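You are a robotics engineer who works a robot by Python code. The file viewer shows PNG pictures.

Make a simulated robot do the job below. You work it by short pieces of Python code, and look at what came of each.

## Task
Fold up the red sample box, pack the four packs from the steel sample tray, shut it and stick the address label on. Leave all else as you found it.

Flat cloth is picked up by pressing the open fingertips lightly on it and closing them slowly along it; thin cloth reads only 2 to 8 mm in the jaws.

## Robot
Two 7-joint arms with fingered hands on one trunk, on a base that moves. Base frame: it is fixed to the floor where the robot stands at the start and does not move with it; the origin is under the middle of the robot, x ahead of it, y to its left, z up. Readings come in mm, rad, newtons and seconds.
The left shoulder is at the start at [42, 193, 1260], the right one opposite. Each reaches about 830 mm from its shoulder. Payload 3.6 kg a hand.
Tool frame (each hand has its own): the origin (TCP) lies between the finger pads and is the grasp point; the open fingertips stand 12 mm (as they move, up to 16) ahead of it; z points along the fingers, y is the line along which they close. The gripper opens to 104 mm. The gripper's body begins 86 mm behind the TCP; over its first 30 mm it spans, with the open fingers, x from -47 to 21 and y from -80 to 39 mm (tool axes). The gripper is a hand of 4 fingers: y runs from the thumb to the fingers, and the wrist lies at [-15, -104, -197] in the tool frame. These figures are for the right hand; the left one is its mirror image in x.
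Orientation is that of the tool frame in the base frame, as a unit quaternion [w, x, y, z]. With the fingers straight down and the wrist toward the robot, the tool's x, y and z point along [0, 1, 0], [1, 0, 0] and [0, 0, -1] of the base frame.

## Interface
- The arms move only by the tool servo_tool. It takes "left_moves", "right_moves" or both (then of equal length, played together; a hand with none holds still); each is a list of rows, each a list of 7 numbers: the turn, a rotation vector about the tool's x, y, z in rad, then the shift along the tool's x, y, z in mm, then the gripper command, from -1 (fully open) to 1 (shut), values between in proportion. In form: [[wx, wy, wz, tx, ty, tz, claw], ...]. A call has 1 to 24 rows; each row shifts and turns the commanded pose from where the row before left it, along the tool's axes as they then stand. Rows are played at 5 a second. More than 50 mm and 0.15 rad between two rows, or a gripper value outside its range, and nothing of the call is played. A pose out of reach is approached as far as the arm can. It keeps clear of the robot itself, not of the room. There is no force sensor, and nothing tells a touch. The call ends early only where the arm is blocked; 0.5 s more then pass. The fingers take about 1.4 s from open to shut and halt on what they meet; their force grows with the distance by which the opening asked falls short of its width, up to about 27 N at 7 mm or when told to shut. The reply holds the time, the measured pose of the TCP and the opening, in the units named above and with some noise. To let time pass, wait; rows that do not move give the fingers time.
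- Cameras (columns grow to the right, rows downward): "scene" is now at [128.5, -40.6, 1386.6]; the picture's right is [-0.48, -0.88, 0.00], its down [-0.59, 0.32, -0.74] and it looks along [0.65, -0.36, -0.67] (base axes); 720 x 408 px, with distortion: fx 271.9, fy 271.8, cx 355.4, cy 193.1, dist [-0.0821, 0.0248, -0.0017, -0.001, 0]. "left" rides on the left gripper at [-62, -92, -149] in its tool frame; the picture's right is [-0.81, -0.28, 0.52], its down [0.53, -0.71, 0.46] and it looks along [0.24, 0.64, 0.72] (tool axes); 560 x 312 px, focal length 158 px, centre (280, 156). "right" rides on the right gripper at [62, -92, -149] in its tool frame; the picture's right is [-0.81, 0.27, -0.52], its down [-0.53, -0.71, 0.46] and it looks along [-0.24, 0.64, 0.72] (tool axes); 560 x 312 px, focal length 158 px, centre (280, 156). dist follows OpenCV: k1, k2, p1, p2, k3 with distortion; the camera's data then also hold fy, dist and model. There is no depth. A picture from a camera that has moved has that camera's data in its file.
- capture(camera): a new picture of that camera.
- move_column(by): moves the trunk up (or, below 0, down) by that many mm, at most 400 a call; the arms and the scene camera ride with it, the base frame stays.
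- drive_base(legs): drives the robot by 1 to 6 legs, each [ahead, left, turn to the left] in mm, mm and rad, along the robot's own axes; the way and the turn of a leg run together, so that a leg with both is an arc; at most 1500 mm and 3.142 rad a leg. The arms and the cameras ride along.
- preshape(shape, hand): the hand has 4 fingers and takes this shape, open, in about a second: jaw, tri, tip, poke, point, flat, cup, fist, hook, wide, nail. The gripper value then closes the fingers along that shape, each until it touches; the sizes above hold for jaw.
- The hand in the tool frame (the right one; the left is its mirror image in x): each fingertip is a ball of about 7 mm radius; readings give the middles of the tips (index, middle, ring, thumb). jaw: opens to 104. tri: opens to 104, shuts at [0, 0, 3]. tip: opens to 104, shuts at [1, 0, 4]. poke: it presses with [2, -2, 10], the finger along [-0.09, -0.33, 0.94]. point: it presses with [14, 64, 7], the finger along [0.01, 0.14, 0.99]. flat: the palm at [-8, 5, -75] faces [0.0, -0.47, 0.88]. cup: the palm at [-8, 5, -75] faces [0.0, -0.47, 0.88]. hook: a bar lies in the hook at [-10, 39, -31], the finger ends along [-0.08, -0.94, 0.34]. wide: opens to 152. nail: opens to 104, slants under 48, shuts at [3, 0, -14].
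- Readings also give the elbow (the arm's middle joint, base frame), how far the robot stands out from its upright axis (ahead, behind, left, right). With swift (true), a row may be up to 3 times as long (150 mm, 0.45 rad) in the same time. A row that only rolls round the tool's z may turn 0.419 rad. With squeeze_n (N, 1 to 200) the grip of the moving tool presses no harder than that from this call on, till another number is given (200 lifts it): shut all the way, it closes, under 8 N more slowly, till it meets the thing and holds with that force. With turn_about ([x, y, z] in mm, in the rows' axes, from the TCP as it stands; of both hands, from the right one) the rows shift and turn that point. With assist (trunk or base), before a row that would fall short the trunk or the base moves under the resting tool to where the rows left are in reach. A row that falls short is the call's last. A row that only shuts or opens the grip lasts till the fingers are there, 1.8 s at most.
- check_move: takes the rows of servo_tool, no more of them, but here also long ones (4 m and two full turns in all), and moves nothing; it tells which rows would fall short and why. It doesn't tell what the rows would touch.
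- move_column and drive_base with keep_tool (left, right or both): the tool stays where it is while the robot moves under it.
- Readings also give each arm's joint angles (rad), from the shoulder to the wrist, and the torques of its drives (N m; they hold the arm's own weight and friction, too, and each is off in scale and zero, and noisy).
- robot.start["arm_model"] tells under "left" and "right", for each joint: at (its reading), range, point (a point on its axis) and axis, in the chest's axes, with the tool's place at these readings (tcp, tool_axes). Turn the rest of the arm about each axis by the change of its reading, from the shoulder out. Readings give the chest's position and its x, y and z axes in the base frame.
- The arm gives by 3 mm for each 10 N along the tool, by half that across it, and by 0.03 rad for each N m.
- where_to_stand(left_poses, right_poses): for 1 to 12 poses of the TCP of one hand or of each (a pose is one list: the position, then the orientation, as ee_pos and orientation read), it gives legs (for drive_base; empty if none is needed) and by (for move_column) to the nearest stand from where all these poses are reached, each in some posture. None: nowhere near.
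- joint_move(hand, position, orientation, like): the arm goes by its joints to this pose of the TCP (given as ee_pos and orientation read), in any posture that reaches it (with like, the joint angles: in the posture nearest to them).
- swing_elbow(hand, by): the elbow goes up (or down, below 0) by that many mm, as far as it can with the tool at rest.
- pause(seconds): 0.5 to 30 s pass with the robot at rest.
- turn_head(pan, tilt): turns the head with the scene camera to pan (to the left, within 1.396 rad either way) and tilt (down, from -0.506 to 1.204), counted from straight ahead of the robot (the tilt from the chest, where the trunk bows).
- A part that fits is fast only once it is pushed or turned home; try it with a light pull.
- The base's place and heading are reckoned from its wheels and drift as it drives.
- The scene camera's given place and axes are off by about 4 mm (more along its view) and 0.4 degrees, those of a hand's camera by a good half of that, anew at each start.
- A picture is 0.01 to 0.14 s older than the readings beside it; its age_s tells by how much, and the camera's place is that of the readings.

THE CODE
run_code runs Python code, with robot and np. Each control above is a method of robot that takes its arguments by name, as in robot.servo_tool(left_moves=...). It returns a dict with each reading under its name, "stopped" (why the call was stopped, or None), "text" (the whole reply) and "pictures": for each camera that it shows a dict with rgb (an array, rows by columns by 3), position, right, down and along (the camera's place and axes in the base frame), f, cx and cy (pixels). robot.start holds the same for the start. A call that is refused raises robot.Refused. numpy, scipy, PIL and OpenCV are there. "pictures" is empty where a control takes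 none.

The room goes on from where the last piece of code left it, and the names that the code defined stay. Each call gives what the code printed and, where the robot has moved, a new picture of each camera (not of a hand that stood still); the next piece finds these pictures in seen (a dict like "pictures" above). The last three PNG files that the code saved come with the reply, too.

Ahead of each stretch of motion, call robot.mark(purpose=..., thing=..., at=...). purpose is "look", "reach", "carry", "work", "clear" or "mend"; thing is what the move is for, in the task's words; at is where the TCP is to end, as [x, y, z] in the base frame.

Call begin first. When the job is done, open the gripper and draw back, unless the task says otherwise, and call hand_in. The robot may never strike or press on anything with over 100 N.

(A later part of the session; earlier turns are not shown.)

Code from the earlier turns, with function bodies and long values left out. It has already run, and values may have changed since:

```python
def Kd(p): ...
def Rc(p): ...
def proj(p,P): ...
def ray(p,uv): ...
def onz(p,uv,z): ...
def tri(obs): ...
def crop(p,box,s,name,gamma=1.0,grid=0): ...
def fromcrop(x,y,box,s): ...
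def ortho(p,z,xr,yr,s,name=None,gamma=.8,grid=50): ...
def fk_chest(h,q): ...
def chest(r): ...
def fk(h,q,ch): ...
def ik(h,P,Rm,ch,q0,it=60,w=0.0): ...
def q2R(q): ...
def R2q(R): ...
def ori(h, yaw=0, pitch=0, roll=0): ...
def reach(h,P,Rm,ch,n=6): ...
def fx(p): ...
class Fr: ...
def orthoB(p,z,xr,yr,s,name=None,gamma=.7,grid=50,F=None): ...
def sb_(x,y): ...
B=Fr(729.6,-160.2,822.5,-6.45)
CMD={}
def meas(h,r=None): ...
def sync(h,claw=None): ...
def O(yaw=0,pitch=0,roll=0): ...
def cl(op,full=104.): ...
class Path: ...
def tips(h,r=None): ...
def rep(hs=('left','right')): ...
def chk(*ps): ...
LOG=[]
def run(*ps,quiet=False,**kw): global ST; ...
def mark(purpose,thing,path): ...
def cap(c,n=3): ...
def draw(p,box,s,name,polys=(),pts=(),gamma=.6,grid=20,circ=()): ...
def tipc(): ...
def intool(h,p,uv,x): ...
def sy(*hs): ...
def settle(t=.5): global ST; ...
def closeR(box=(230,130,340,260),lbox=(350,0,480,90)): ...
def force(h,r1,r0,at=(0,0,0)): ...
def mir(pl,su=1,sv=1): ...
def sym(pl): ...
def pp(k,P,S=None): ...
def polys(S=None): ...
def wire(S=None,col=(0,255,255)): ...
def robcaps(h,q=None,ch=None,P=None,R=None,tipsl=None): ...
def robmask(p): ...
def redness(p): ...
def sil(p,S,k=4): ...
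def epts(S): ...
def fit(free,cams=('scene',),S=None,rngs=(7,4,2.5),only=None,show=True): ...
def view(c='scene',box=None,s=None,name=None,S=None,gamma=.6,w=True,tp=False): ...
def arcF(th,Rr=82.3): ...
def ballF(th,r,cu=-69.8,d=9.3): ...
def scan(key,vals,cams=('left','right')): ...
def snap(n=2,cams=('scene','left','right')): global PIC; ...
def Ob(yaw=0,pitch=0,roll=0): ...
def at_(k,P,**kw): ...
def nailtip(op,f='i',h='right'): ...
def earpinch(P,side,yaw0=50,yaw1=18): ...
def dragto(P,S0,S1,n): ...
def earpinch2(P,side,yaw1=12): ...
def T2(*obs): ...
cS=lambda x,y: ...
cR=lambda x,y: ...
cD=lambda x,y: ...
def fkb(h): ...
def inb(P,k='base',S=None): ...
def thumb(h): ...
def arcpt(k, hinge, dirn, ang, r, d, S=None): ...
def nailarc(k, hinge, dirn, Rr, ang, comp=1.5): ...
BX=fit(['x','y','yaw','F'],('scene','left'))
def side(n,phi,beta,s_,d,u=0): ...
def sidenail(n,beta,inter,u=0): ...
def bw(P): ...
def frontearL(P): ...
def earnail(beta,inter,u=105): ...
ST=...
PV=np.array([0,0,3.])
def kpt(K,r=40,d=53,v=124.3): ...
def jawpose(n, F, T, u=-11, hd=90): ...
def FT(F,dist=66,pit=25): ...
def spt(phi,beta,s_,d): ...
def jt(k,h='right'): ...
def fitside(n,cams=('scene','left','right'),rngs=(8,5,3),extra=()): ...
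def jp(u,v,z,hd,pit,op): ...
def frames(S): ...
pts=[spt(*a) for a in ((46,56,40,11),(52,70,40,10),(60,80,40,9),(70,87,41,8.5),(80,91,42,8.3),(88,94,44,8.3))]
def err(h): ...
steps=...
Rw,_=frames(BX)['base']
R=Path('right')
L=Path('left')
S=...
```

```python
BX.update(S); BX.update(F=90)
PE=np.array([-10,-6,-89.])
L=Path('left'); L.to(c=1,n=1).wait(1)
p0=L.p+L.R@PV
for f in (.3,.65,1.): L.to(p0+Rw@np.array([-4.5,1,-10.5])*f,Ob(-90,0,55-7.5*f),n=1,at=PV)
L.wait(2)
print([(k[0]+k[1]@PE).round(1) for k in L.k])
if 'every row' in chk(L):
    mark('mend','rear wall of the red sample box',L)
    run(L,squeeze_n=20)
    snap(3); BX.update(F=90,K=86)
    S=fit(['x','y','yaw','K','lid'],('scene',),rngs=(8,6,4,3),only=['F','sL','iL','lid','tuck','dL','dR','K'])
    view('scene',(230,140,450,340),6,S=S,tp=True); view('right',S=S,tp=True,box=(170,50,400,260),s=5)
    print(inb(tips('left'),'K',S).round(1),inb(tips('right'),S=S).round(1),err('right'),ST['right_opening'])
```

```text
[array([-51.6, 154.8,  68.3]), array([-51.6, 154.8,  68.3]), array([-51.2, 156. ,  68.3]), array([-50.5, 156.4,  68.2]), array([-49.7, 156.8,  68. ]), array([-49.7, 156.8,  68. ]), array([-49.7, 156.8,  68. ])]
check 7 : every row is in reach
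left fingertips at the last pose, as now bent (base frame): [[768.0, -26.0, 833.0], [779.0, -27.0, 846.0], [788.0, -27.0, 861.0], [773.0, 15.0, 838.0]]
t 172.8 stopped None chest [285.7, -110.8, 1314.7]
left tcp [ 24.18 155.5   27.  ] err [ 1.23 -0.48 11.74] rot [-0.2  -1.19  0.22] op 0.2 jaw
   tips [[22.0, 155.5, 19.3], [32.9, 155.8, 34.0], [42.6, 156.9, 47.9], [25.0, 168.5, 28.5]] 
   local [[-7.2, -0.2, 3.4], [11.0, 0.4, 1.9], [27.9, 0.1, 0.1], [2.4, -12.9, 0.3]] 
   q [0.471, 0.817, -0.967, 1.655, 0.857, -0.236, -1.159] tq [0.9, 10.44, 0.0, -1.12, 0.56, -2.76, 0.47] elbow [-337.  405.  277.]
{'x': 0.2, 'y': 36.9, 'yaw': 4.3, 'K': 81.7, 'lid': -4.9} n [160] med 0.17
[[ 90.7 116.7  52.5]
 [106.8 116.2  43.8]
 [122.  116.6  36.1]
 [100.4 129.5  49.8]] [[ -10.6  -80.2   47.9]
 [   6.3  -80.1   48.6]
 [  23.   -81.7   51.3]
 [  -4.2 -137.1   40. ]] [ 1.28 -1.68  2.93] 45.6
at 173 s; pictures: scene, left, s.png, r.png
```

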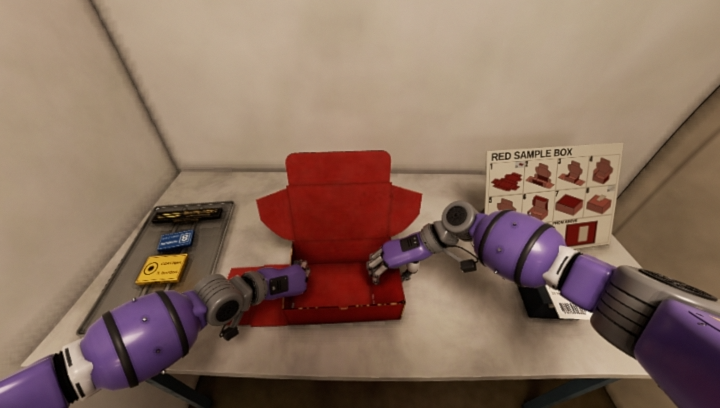

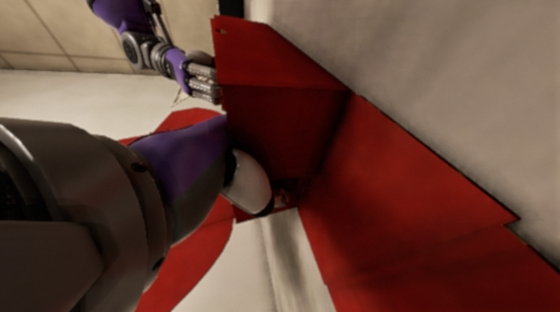

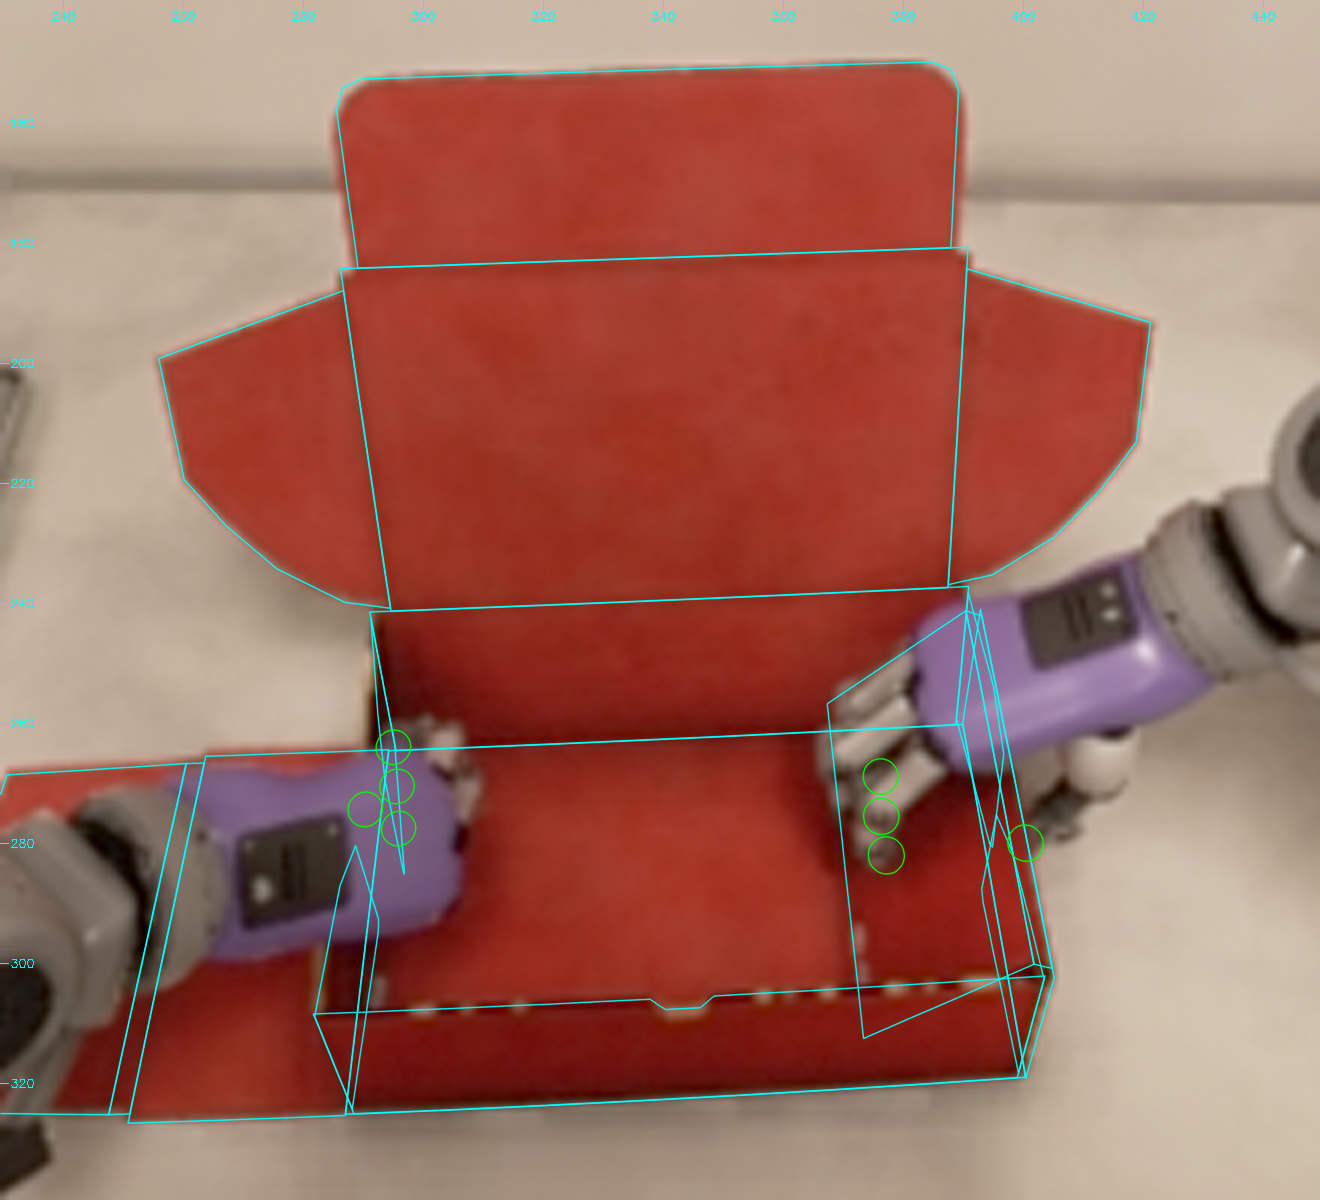

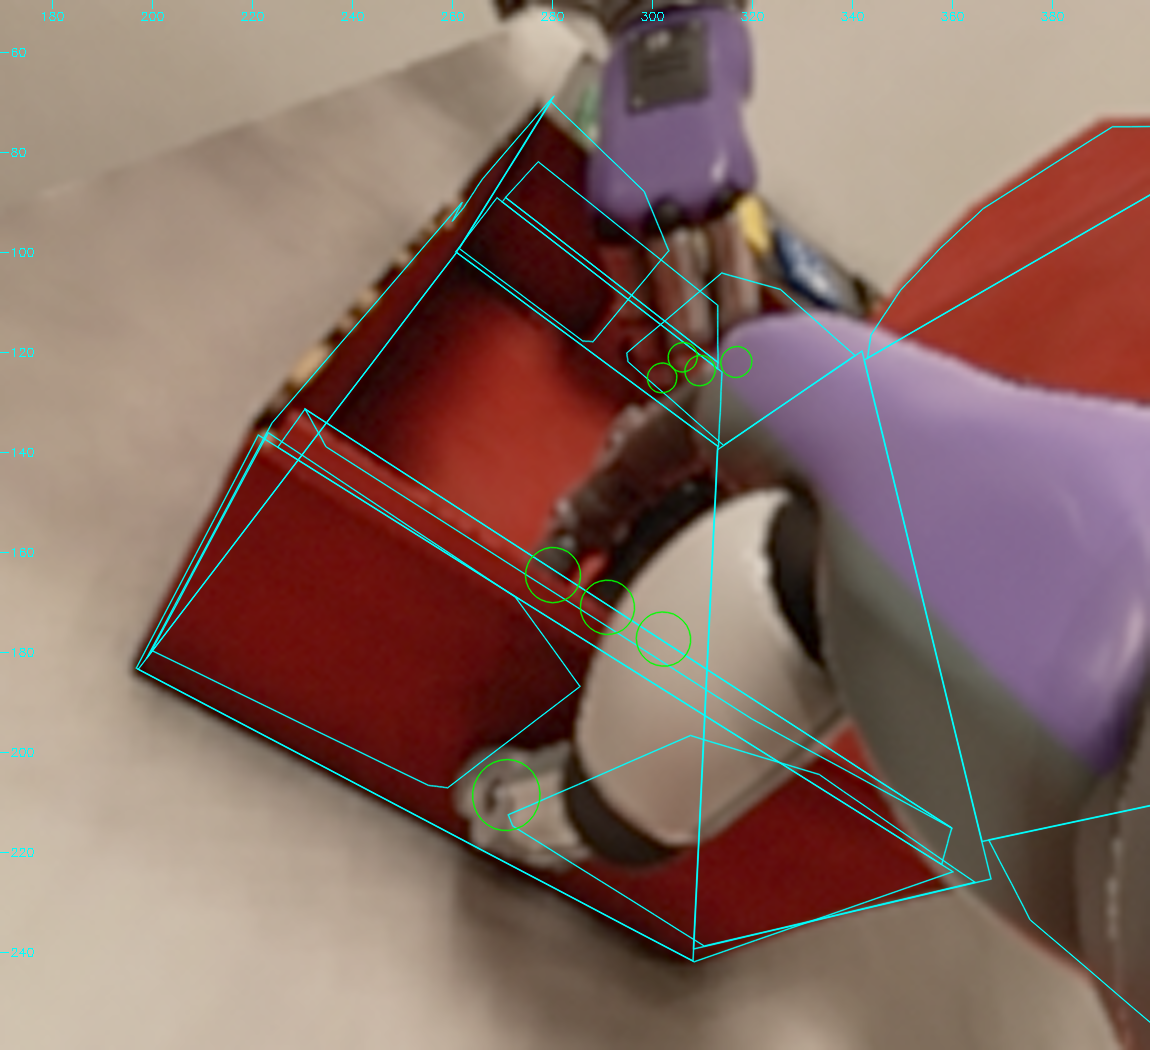

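```python
R=Path('right'); R.to(*jawpose('R',(74,57),(138,44),u=-6),n=2).wait(2)
L=Path('left'); L.wait(2).by(Rw@np.array([-1.5,0,-1.5]),n=1)
mark('mend','rear wall of the red sample box',R)
run(L,R)
snap(3); BX.update(F=89,K=85,lid=0)
S=fit(['x','y','yaw','K','lid'],('scene',),rngs=(8,6,4,3),only=['F','sL','iL','lid','tuck','dL','dR','K'])
view('scene',(230,140,450,340),6,S=S,tp=True); view('right',S=S,tp=True,box=(170,50,400,260),s=5)
print(inb(tips('left'),'K',S).round(1),inb(tips('right'),S=S).round(1))
```

```text
t 174.5 stopped None chest [287.5, -110.0, 1315.3]
left tcp [ 22.66 154.73  22.5 ] err [ 1.2  -1.16  8.74] rot [-0.04  0.32  0.1 ] op 0.3 jaw
   tips [[20.5, 154.4, 14.4], [31.5, 155.0, 29.3], [40.7, 156.1, 42.5], [24.2, 167.0, 23.4]] 
   local [[-7.4, 0.2, 3.9], [11.0, 0.4, 1.9], [27.0, 0.0, -0.3], [2.3, -12.1, 1.2]] 
   q [0.478, 0.819, -0.979, 1.649, 0.873, -0.248, -1.155] tq [3.02, 9.32, 0.85, -0.22, 0.12, -1.61, 0.19] elbow [-338.  406.  279.]
right tcp [  3.83 -69.51  56.2 ] err [2.5  0.36 1.09] rot [-0.24  0.08  0.18] op 49.7 jaw
   tips [[-4.4, -36.7, 58.9], [12.6, -35.8, 59.7], [29.0, -35.0, 61.7], [5.1, -98.6, 47.4]] 
   local [[5.8, 33.2, 3.9], [-11.2, 33.0, 3.0], [-27.7, 33.0, 0.9], [0.9, -30.3, 2.9]] 
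   q [0.967, 0.613, -1.208, 1.243, 1.915, -1.0, -1.41] tq [10.3, 2.2, 4.38, 4.17, 0.89, 0.21, 0.1] elbow [-209. -345.  318.]
{'x': 0.6, 'y': 37.7, 'yaw': 4.7, 'K': 88.2, 'lid': -2.0} n [156] med 0.29
[[ 91.7 114.7  52. ]
 [106.9 114.5  41.4]
 [120.4 114.8  32.5]
 [100.7 127.   47.5]] [[ -11.2  -73.5   57.4]
 [   5.8  -74.    58.2]
 [  22.3  -74.5   60.2]
 [  -6.8 -136.1   46.2]]
at 174 s; pictures: scene, right, left, s.png, r.png
```

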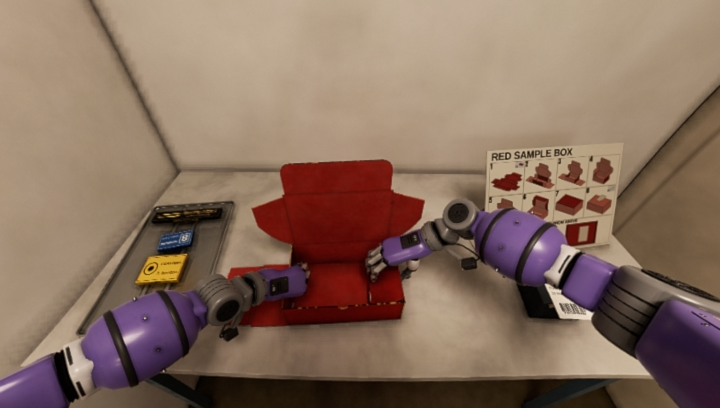

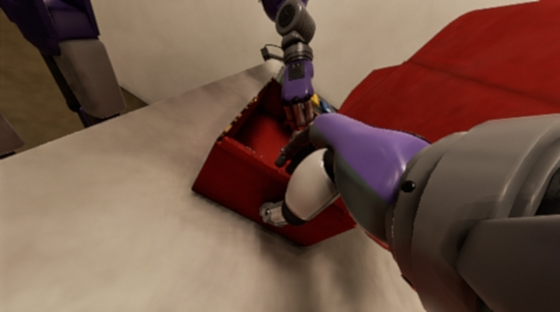

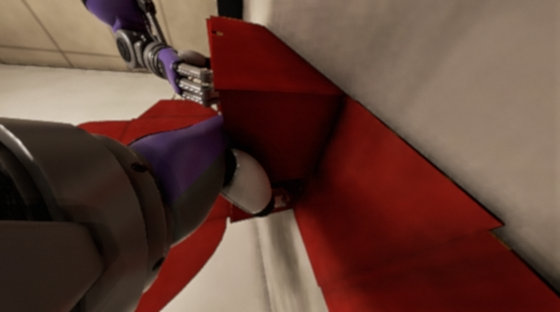

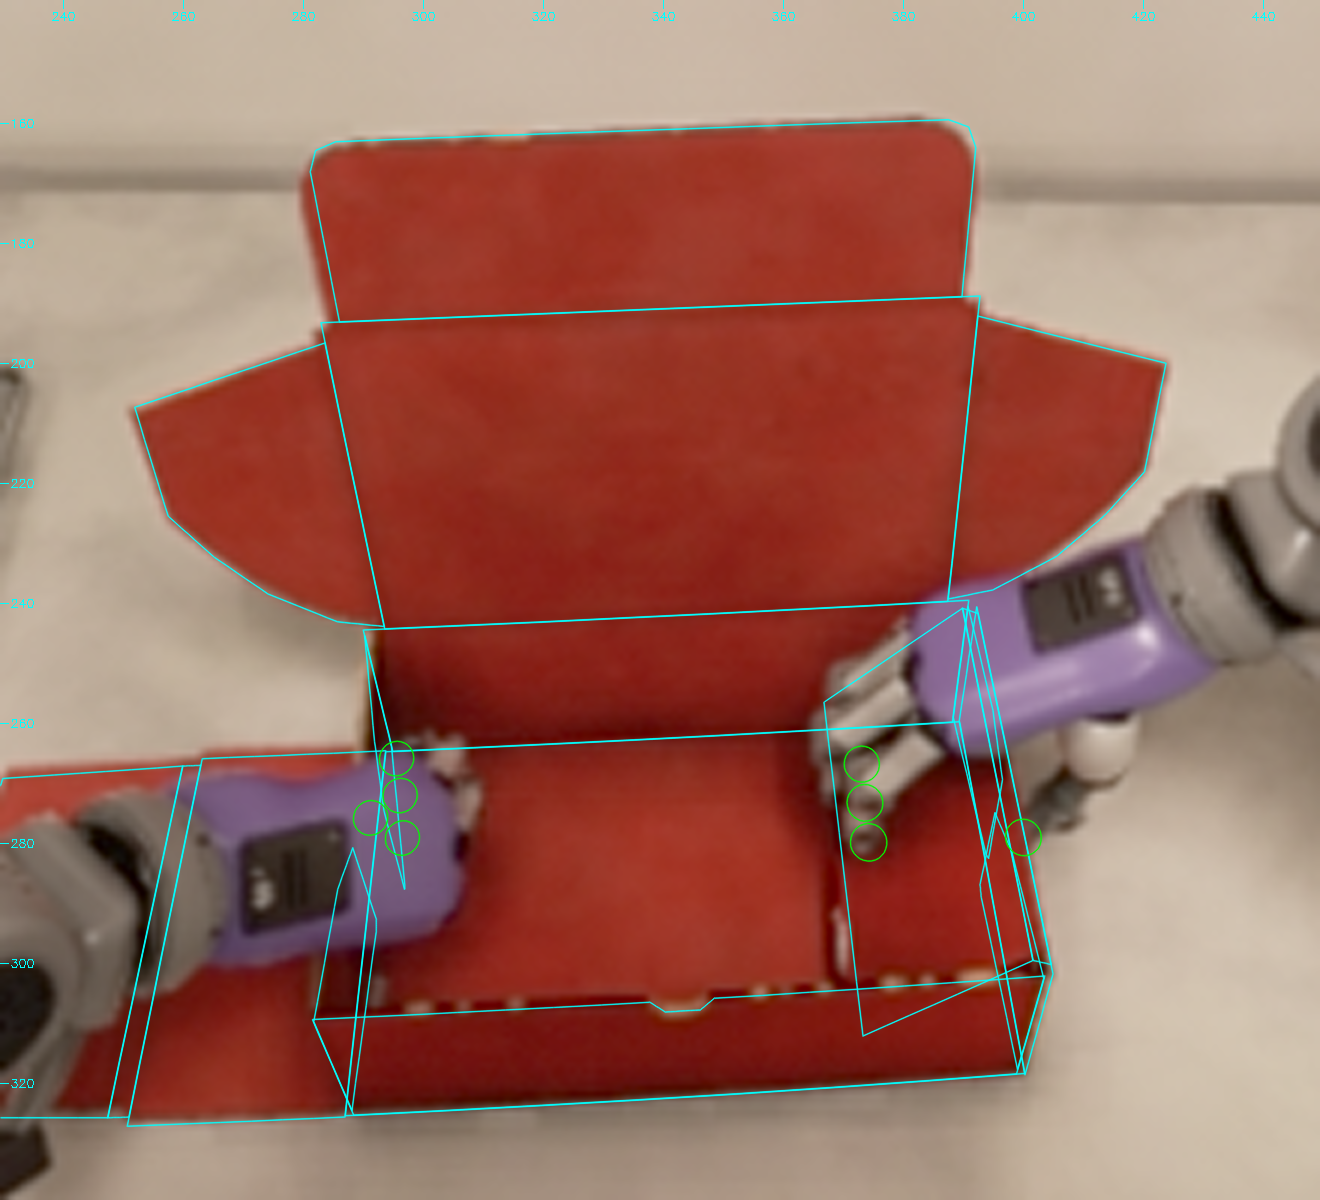

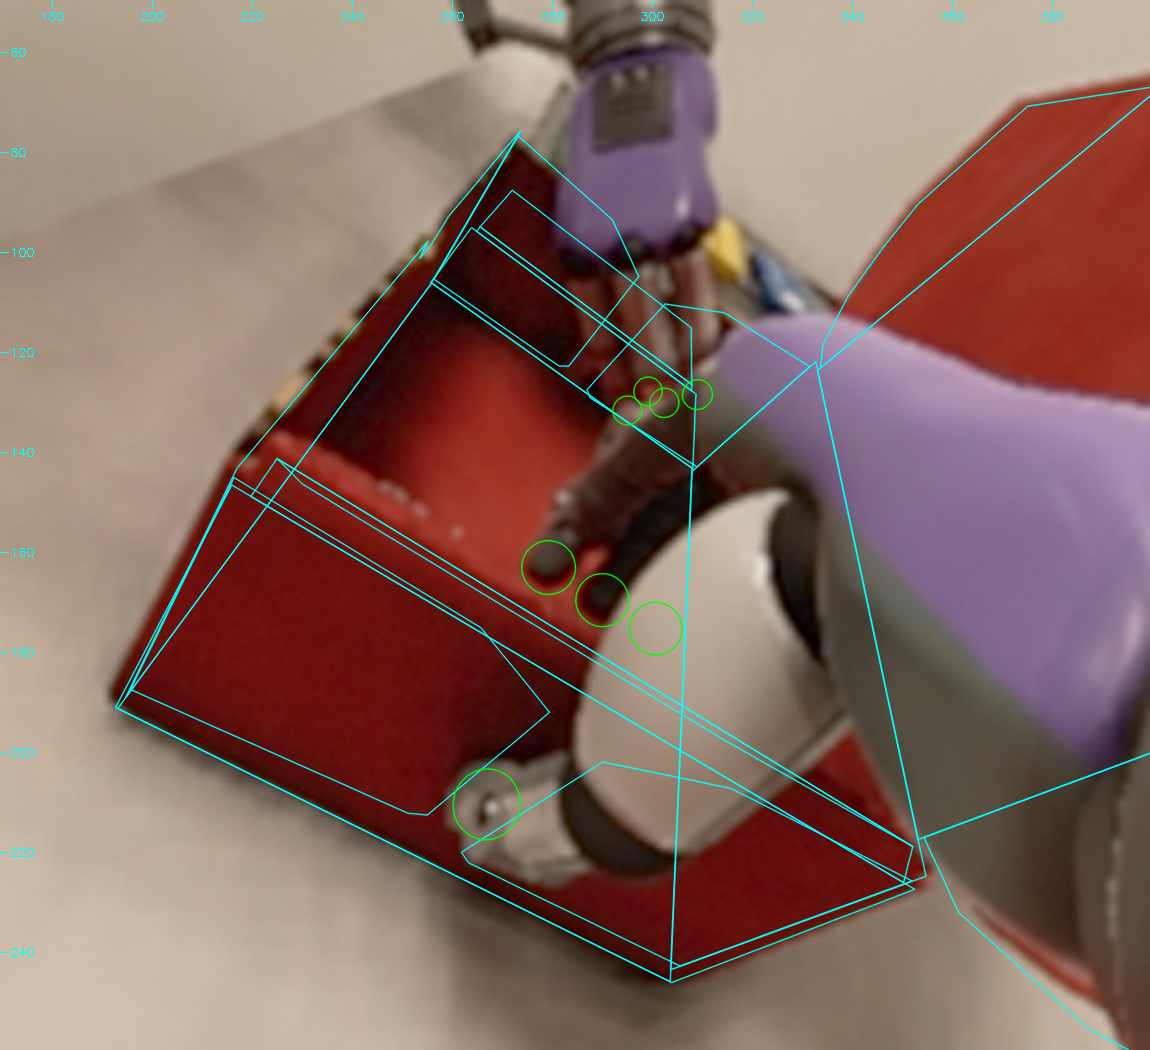

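```python
BX.update(x=0.3,y=37.3,yaw=4.4,K=87.5,lid=0)
steps=[[((77,49),(138,38)),((83,42),(138,34)),((90,37),(138,31))],[((97,33),(138,29)),((104,30),(138,28))],[((110,28),(137.5,27)),((114,27),(136.5,26.5))]]
for st in steps:
    R=Path('right')
    for F,T in st: R.to(*jawpose('R',F,T,u=-7),n=1)
    mark('work','right inner wall of the red sample box',R)
    ok=run(R,quiet=True); e=err('right'); print(e.round(1),ST['right_opening'],inb(tips('right')).round(1).tolist(),[l for l in ST['text'].split('\n') if ':' not in l or 'click' in l.lower() or 'hear' in l.lower()])
    if not ok or e[2]>7.5: break
snap(3); BX.update(sR=90,bR=88,iR=88)
S=fit(['x','y','yaw','K'],('scene',),rngs=(6,4,3),only=['F','sL','iL','lid','tuck','dL','dR','K'])
view('scene',(340,220,440,330),11,S=S,tp=True,w=False); view('right',S=S,tp=True,box=(170,50,400,260),s=5)
```

```text
[ 2.4 -2.3  3.9] 29.8 [[-11.1, -97.9, 40.7], [5.9, -96.2, 41.0], [23.4, -96.8, 42.1], [-6.3, -131.0, 40.1]] []
[ 2.5 -1.1  2.1] 23.2 [[-10.4, -105.7, 32.1], [6.4, -106.0, 33.7], [22.3, -105.3, 36.4], [-4.9, -130.3, 34.9]] []
[2.2 0.5 3.5] 16.0 [[-11.1, -110.2, 30.4], [6.7, -110.4, 31.3], [22.9, -110.0, 34.6], [-6.0, -129.0, 34.6]] []
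{'x': -2.0, 'y': 42.4, 'yaw': 4.0, 'K': 87.9} n [151] med 0.22
at 178 s; pictures: scene, right, s.png, r.png
```

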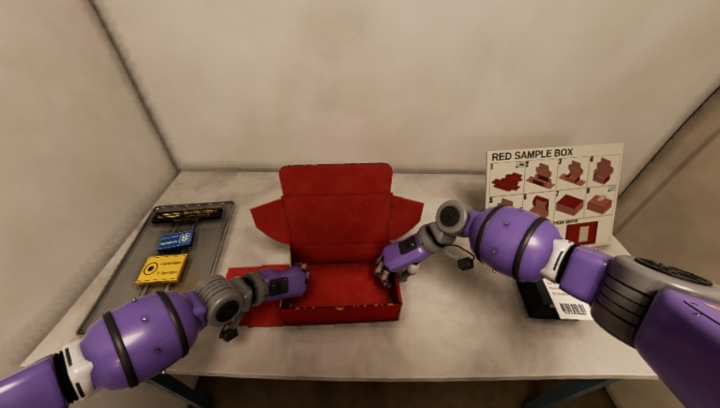

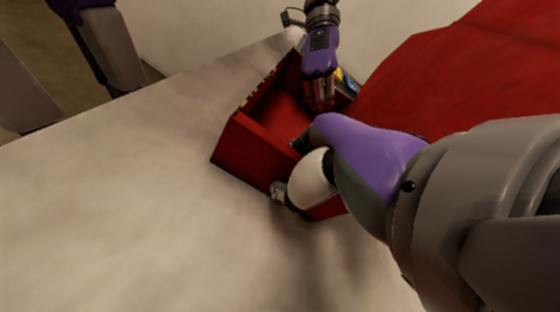

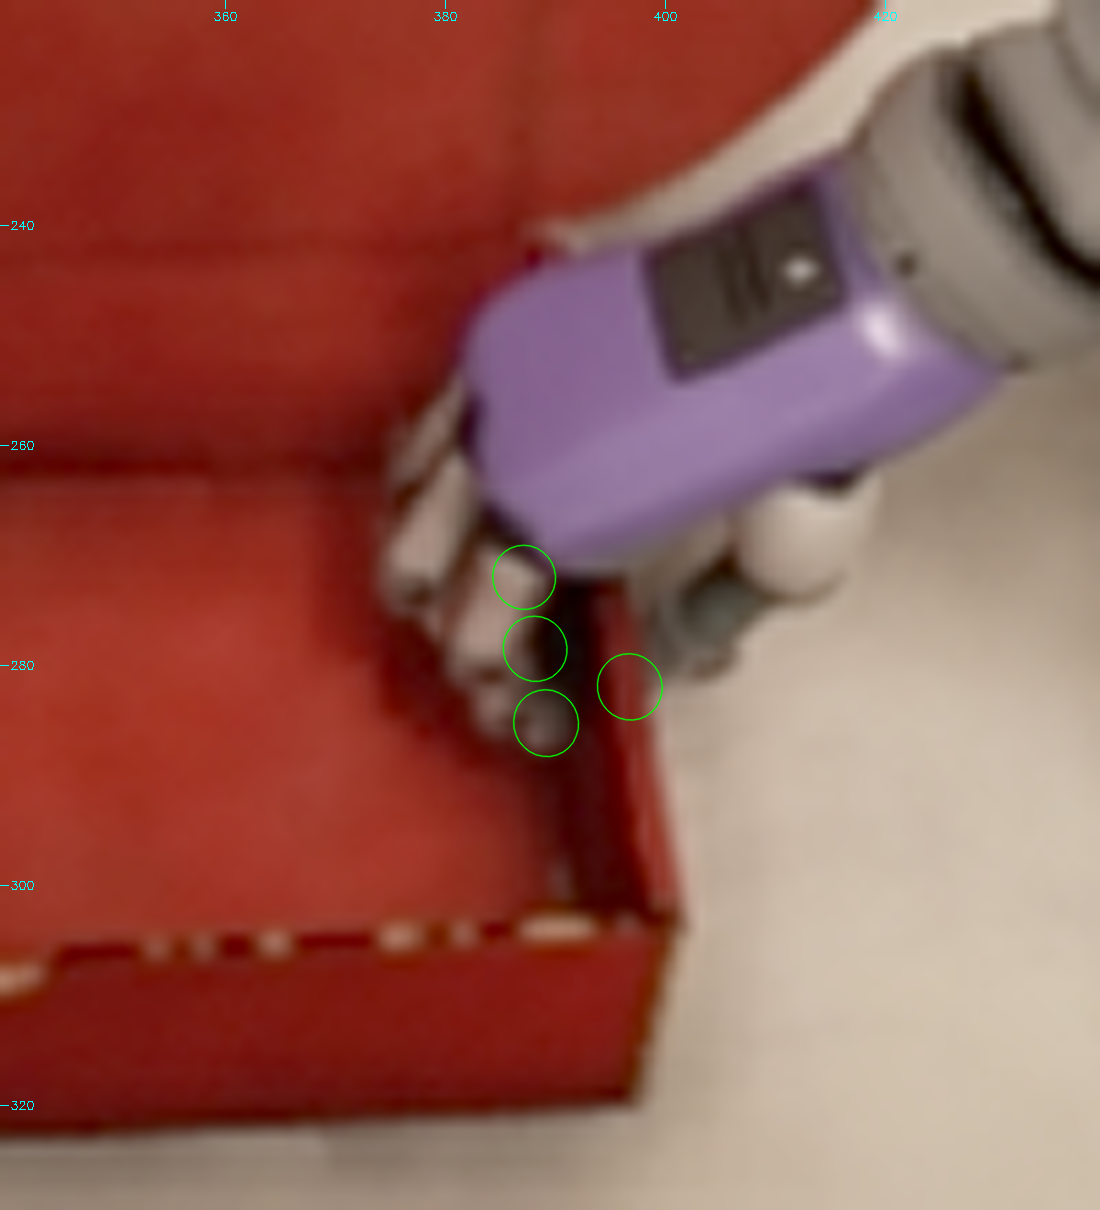

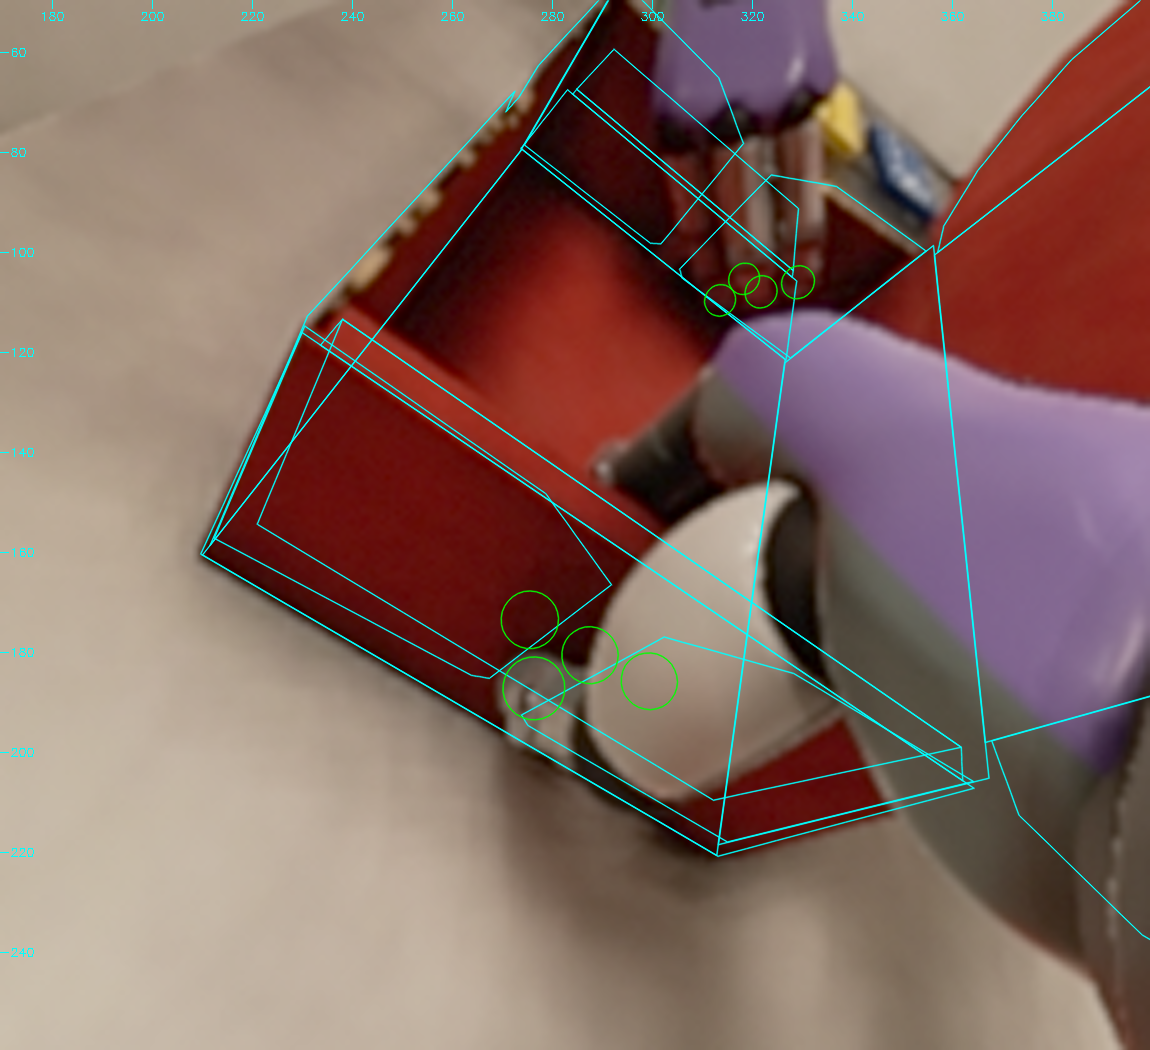

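```python
BX.update(S)
print(ST['text'])
print([ (r['time'],[k for k in r.keys() if k not in LOG[0].keys()]) for r in LOG[-6:]])
print(inb(tips('right')).round(1))
crop(PIC['left'],(150,0,300,130),8,'l.png',.6)
```

```text
time: 177.6
left_ee_pos: [769.9, -7.3, 844.4]
left_orientation: [0.008, 0.917, -0.016, 0.399]
left_opening: 1.6
left_shape: jaw
left_fingertips: [[-7.4, 1.5, 3.8], [11.0, 0.4, 1.9], [27.0, -1.0, -0.4], [2.3, -12.1, 1.2]]
left_joint angles: [0.478, 0.819, -0.974, 1.651, 0.869, -0.251, -1.154]
left_joint torques: [4.31, 8.45, 1.13, 0.63, 0.09, -1.08, 0.22]
left_elbow: [442.8, 283.0, 1099.9]
right_ee_pos: [724.6, -247.9, 857.1]
right_orientation: [0.0, 0.016, 1.0, 0.012]
right_opening: 16.0
right_shape: jaw
right_fingertips: [[6.0, 14.6, 3.2], [-11.8, 14.4, 2.3], [-28.0, 14.8, -1.0], [1.0, -4.1, -1.4]]
right_joint angles: [1.033, 0.606, -1.323, 1.248, 1.778, -0.977, -1.292]
right_joint torques: [9.49, 6.74, 2.88, 0.55, -0.72, -0.03, 0.06]
right_elbow: [494.0, -477.2, 1148.7]
right joints allow a turn about the tool's z of: [4.363, -1.745]
trunk travel left (down, up): [-535.0, 1.0]
robot x, y, heading: [306.6, -110.7, -0.089]
stands out: [504.0, 260.0, 482.0, 419.0]
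chest position: [287.2, -109.6, 1314.9]
chest axes: [[0.9879, -0.0937, -0.1233], [0.0944, 0.9955, -0.0002], [0.1228, -0.0114, 0.9924]]
head pan, tilt: [-0.002, 0.719]
[(169.7, ["left joints allow a turn about the tool's z of", "right joints allow a turn about the tool's z of"]), (172.8, ["left joints allow a turn about the tool's z of"]), (174.5, ["left joints allow a turn about the tool's z of", "right joints allow a turn about the tool's z of"]), (175.6, ["right joints allow a turn about the tool's z of"]), (176.6, ["right joints allow a turn about the tool's z of"]), (177.6, ["right joints allow a turn about the tool's z of"])]
[[  -8.3 -115.5   30.4]
 [   9.6 -115.6   31.3]
 [  25.7 -115.    34.6]
 [  -3.  -134.3   34.6]]
at 178 s; pictures: l.png
```

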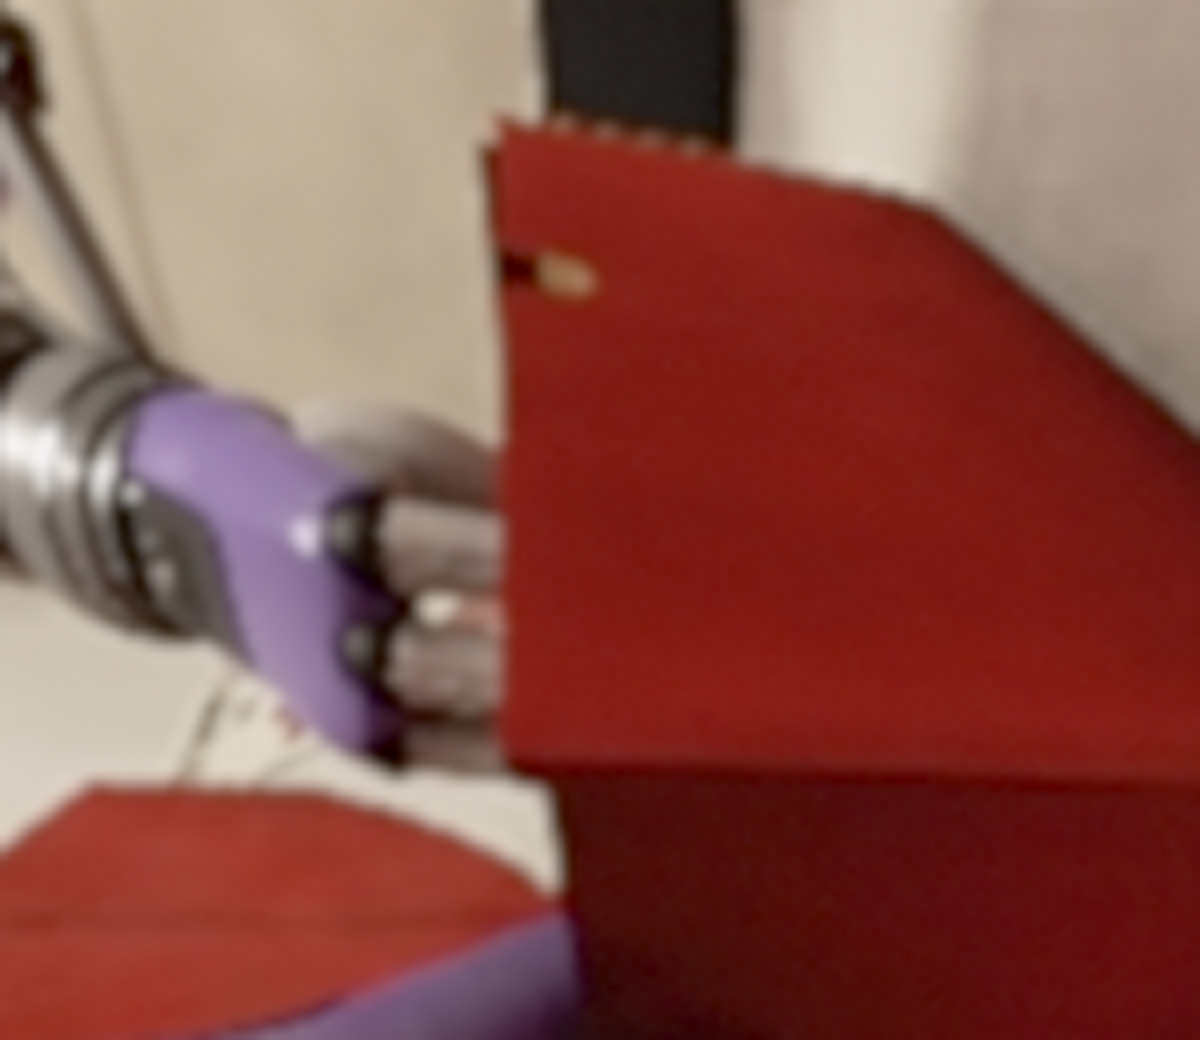

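```python
R=Path('right'); R.to(c=1,n=1).by((0,1,-5),n=1).by((0,0,-5),n=1).wait(2)
mark('work','tabs of the right inner wall of the red sample box',R)
run(R,squeeze_n=200)
print(set(ST.keys())-set(LOG[0].keys()), ST['text'][-200:])
print(inb(tips('right')).round(1))
snap(3)
view('scene',(340,220,440,330),11,tp=False,w=False); view('right',tp=True,box=(190,80,330,220),s=8)
```

```text
t 178.8 stopped None chest [285.9, -111.2, 1314.7]
right tcp [  5.69 -86.81  33.5 ] err [ 2.75  0.47 12.14] rot [0.56 0.07 0.1 ] op 15.2 jaw
   tips [[-1.4, -72.6, 30.8], [15.2, -72.4, 31.4], [32.4, -70.6, 34.8], [5.0, -91.0, 34.8]] 
   local [[6.0, 14.6, 3.2], [-10.6, 13.5, 2.5], [-27.9, 14.1, -0.9], [1.0, -4.1, -1.4]] 
   q [1.025, 0.599, -1.316, 1.237, 1.782, -0.976, -1.306] tq [3.9, 4.93, -0.66, -1.38, -1.96, 0.61, -0.1] elbow [-202. -341.  328.]
{'pictures', "right joints allow a turn about the tool's z of"} ands out: [503.0, 260.0, 481.0, 418.0]
chest position: [285.9, -111.2, 1314.7]
chest axes: [[0.9882, -0.094, -0.1211], [0.0947, 0.9955, 0.0], [0.1206, -0.0115, 0.9926]]
head pan, tilt: [-0.002, 0.719]
[[  -7.4 -114.7   29.4]
 [   9.3 -115.6   30.1]
 [  26.5 -115.    33.5]
 [  -2.2 -133.4   33.5]]
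at 179 s; pictures: scene, s.png, r.png
```

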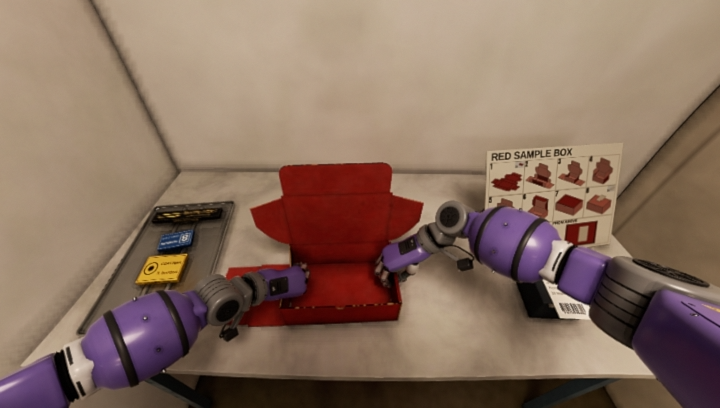

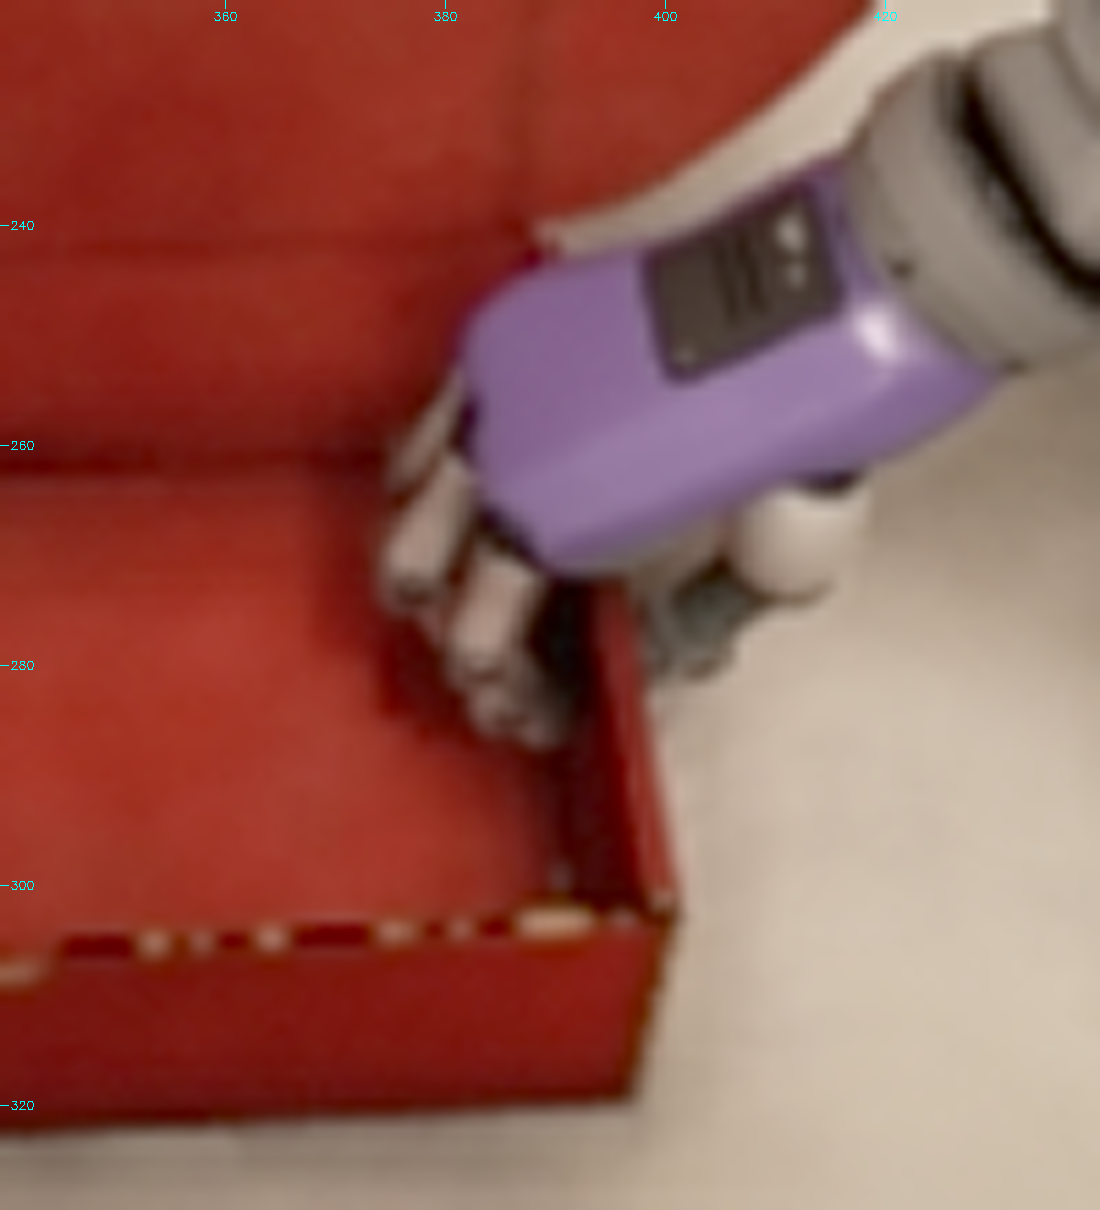

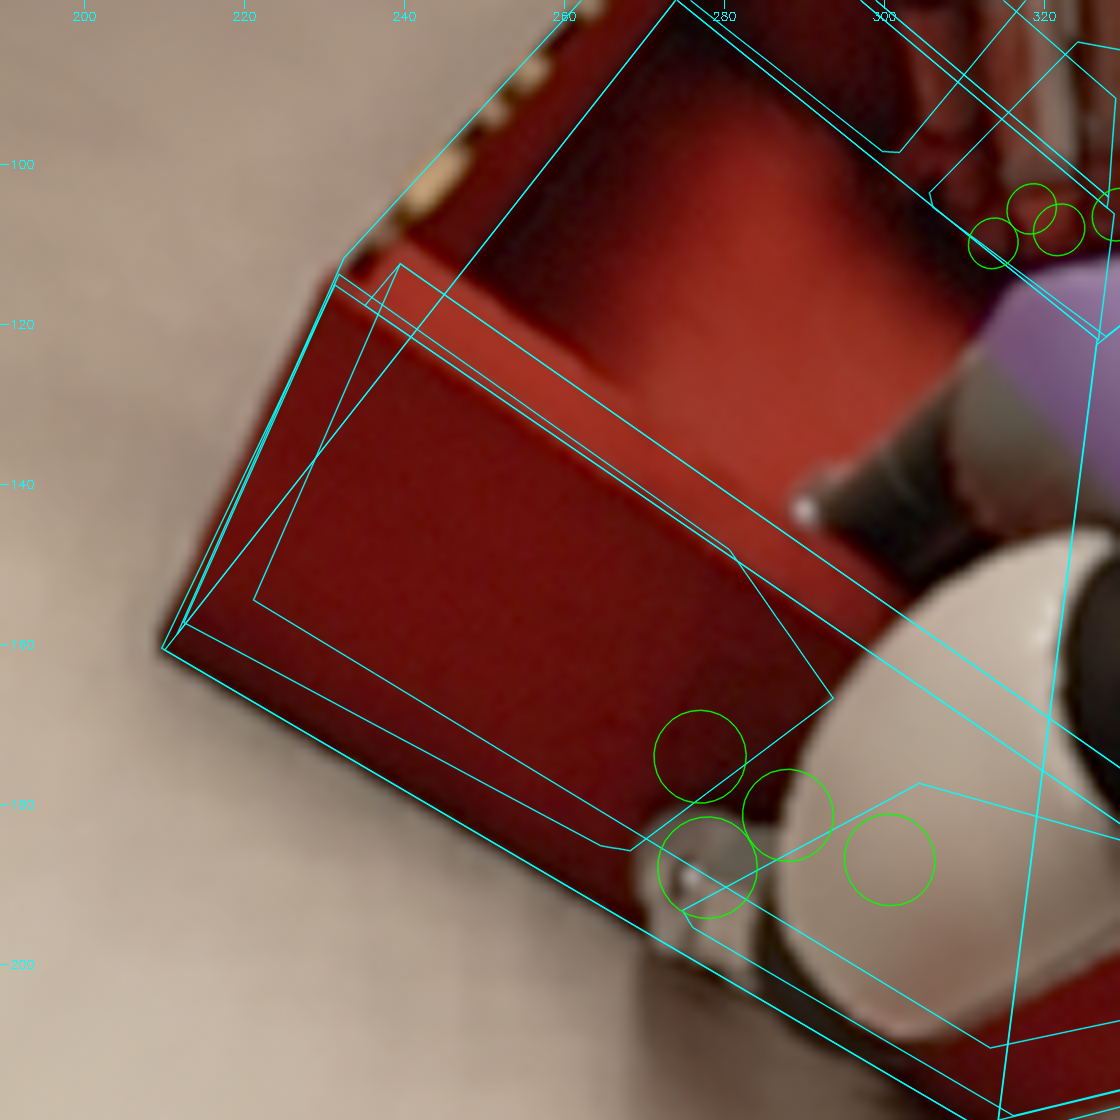

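```python
R=Path('right'); R.to(bw((-7,-124,32)),Ob(90,1),cl(46),n=3).wait(2)
mark('work','check of the right inner wall of the red sample box',R)
run(R)
print(inb(tips('right')).round(1))
snap(3)
S=fit(['x','y','yaw','K'],('scene',),rngs=(6,4,3),only=['F','sL','iL','lid','tuck','dL','dR','K'])
view('scene',(340,220,440,330),11,tp=False,w=False); view('right',S=S,tp=True,box=(190,80,330,220),s=8)
```

```text
t 181.0 stopped None chest [288.8, -109.4, 1314.8]
right tcp [  3.06 -82.28  35.7 ] err [ 3.51 -0.36  2.38] rot [-0.08  0.01  0.09] op 45.9 jaw
   tips [[-4.3, -53.5, 32.7], [11.8, -51.5, 32.5], [29.2, -50.3, 35.4], [5.3, -112.8, 32.3]] 
   local [[5.3, 29.2, 3.5], [-10.9, 30.0, 3.7], [-28.3, 30.0, 0.8], [-0.1, -30.7, 2.9]] 
   q [1.03, 0.607, -1.33, 1.281, 1.745, -0.958, -1.244] tq [10.31, 3.89, 3.95, 3.2, 0.37, 0.06, 0.08] elbow [-200. -345.  327.]
[[  -8.9  -95.4   31.3]
 [   7.3  -94.5   31.1]
 [  24.7  -94.5   34. ]
 [  -3.4 -155.3   31.1]]
{'x': -2.7, 'y': 42.2, 'yaw': 3.8, 'K': 87.4} n [153] med 0.27
at 181 s; pictures: scene, right, s.png, r.png
```

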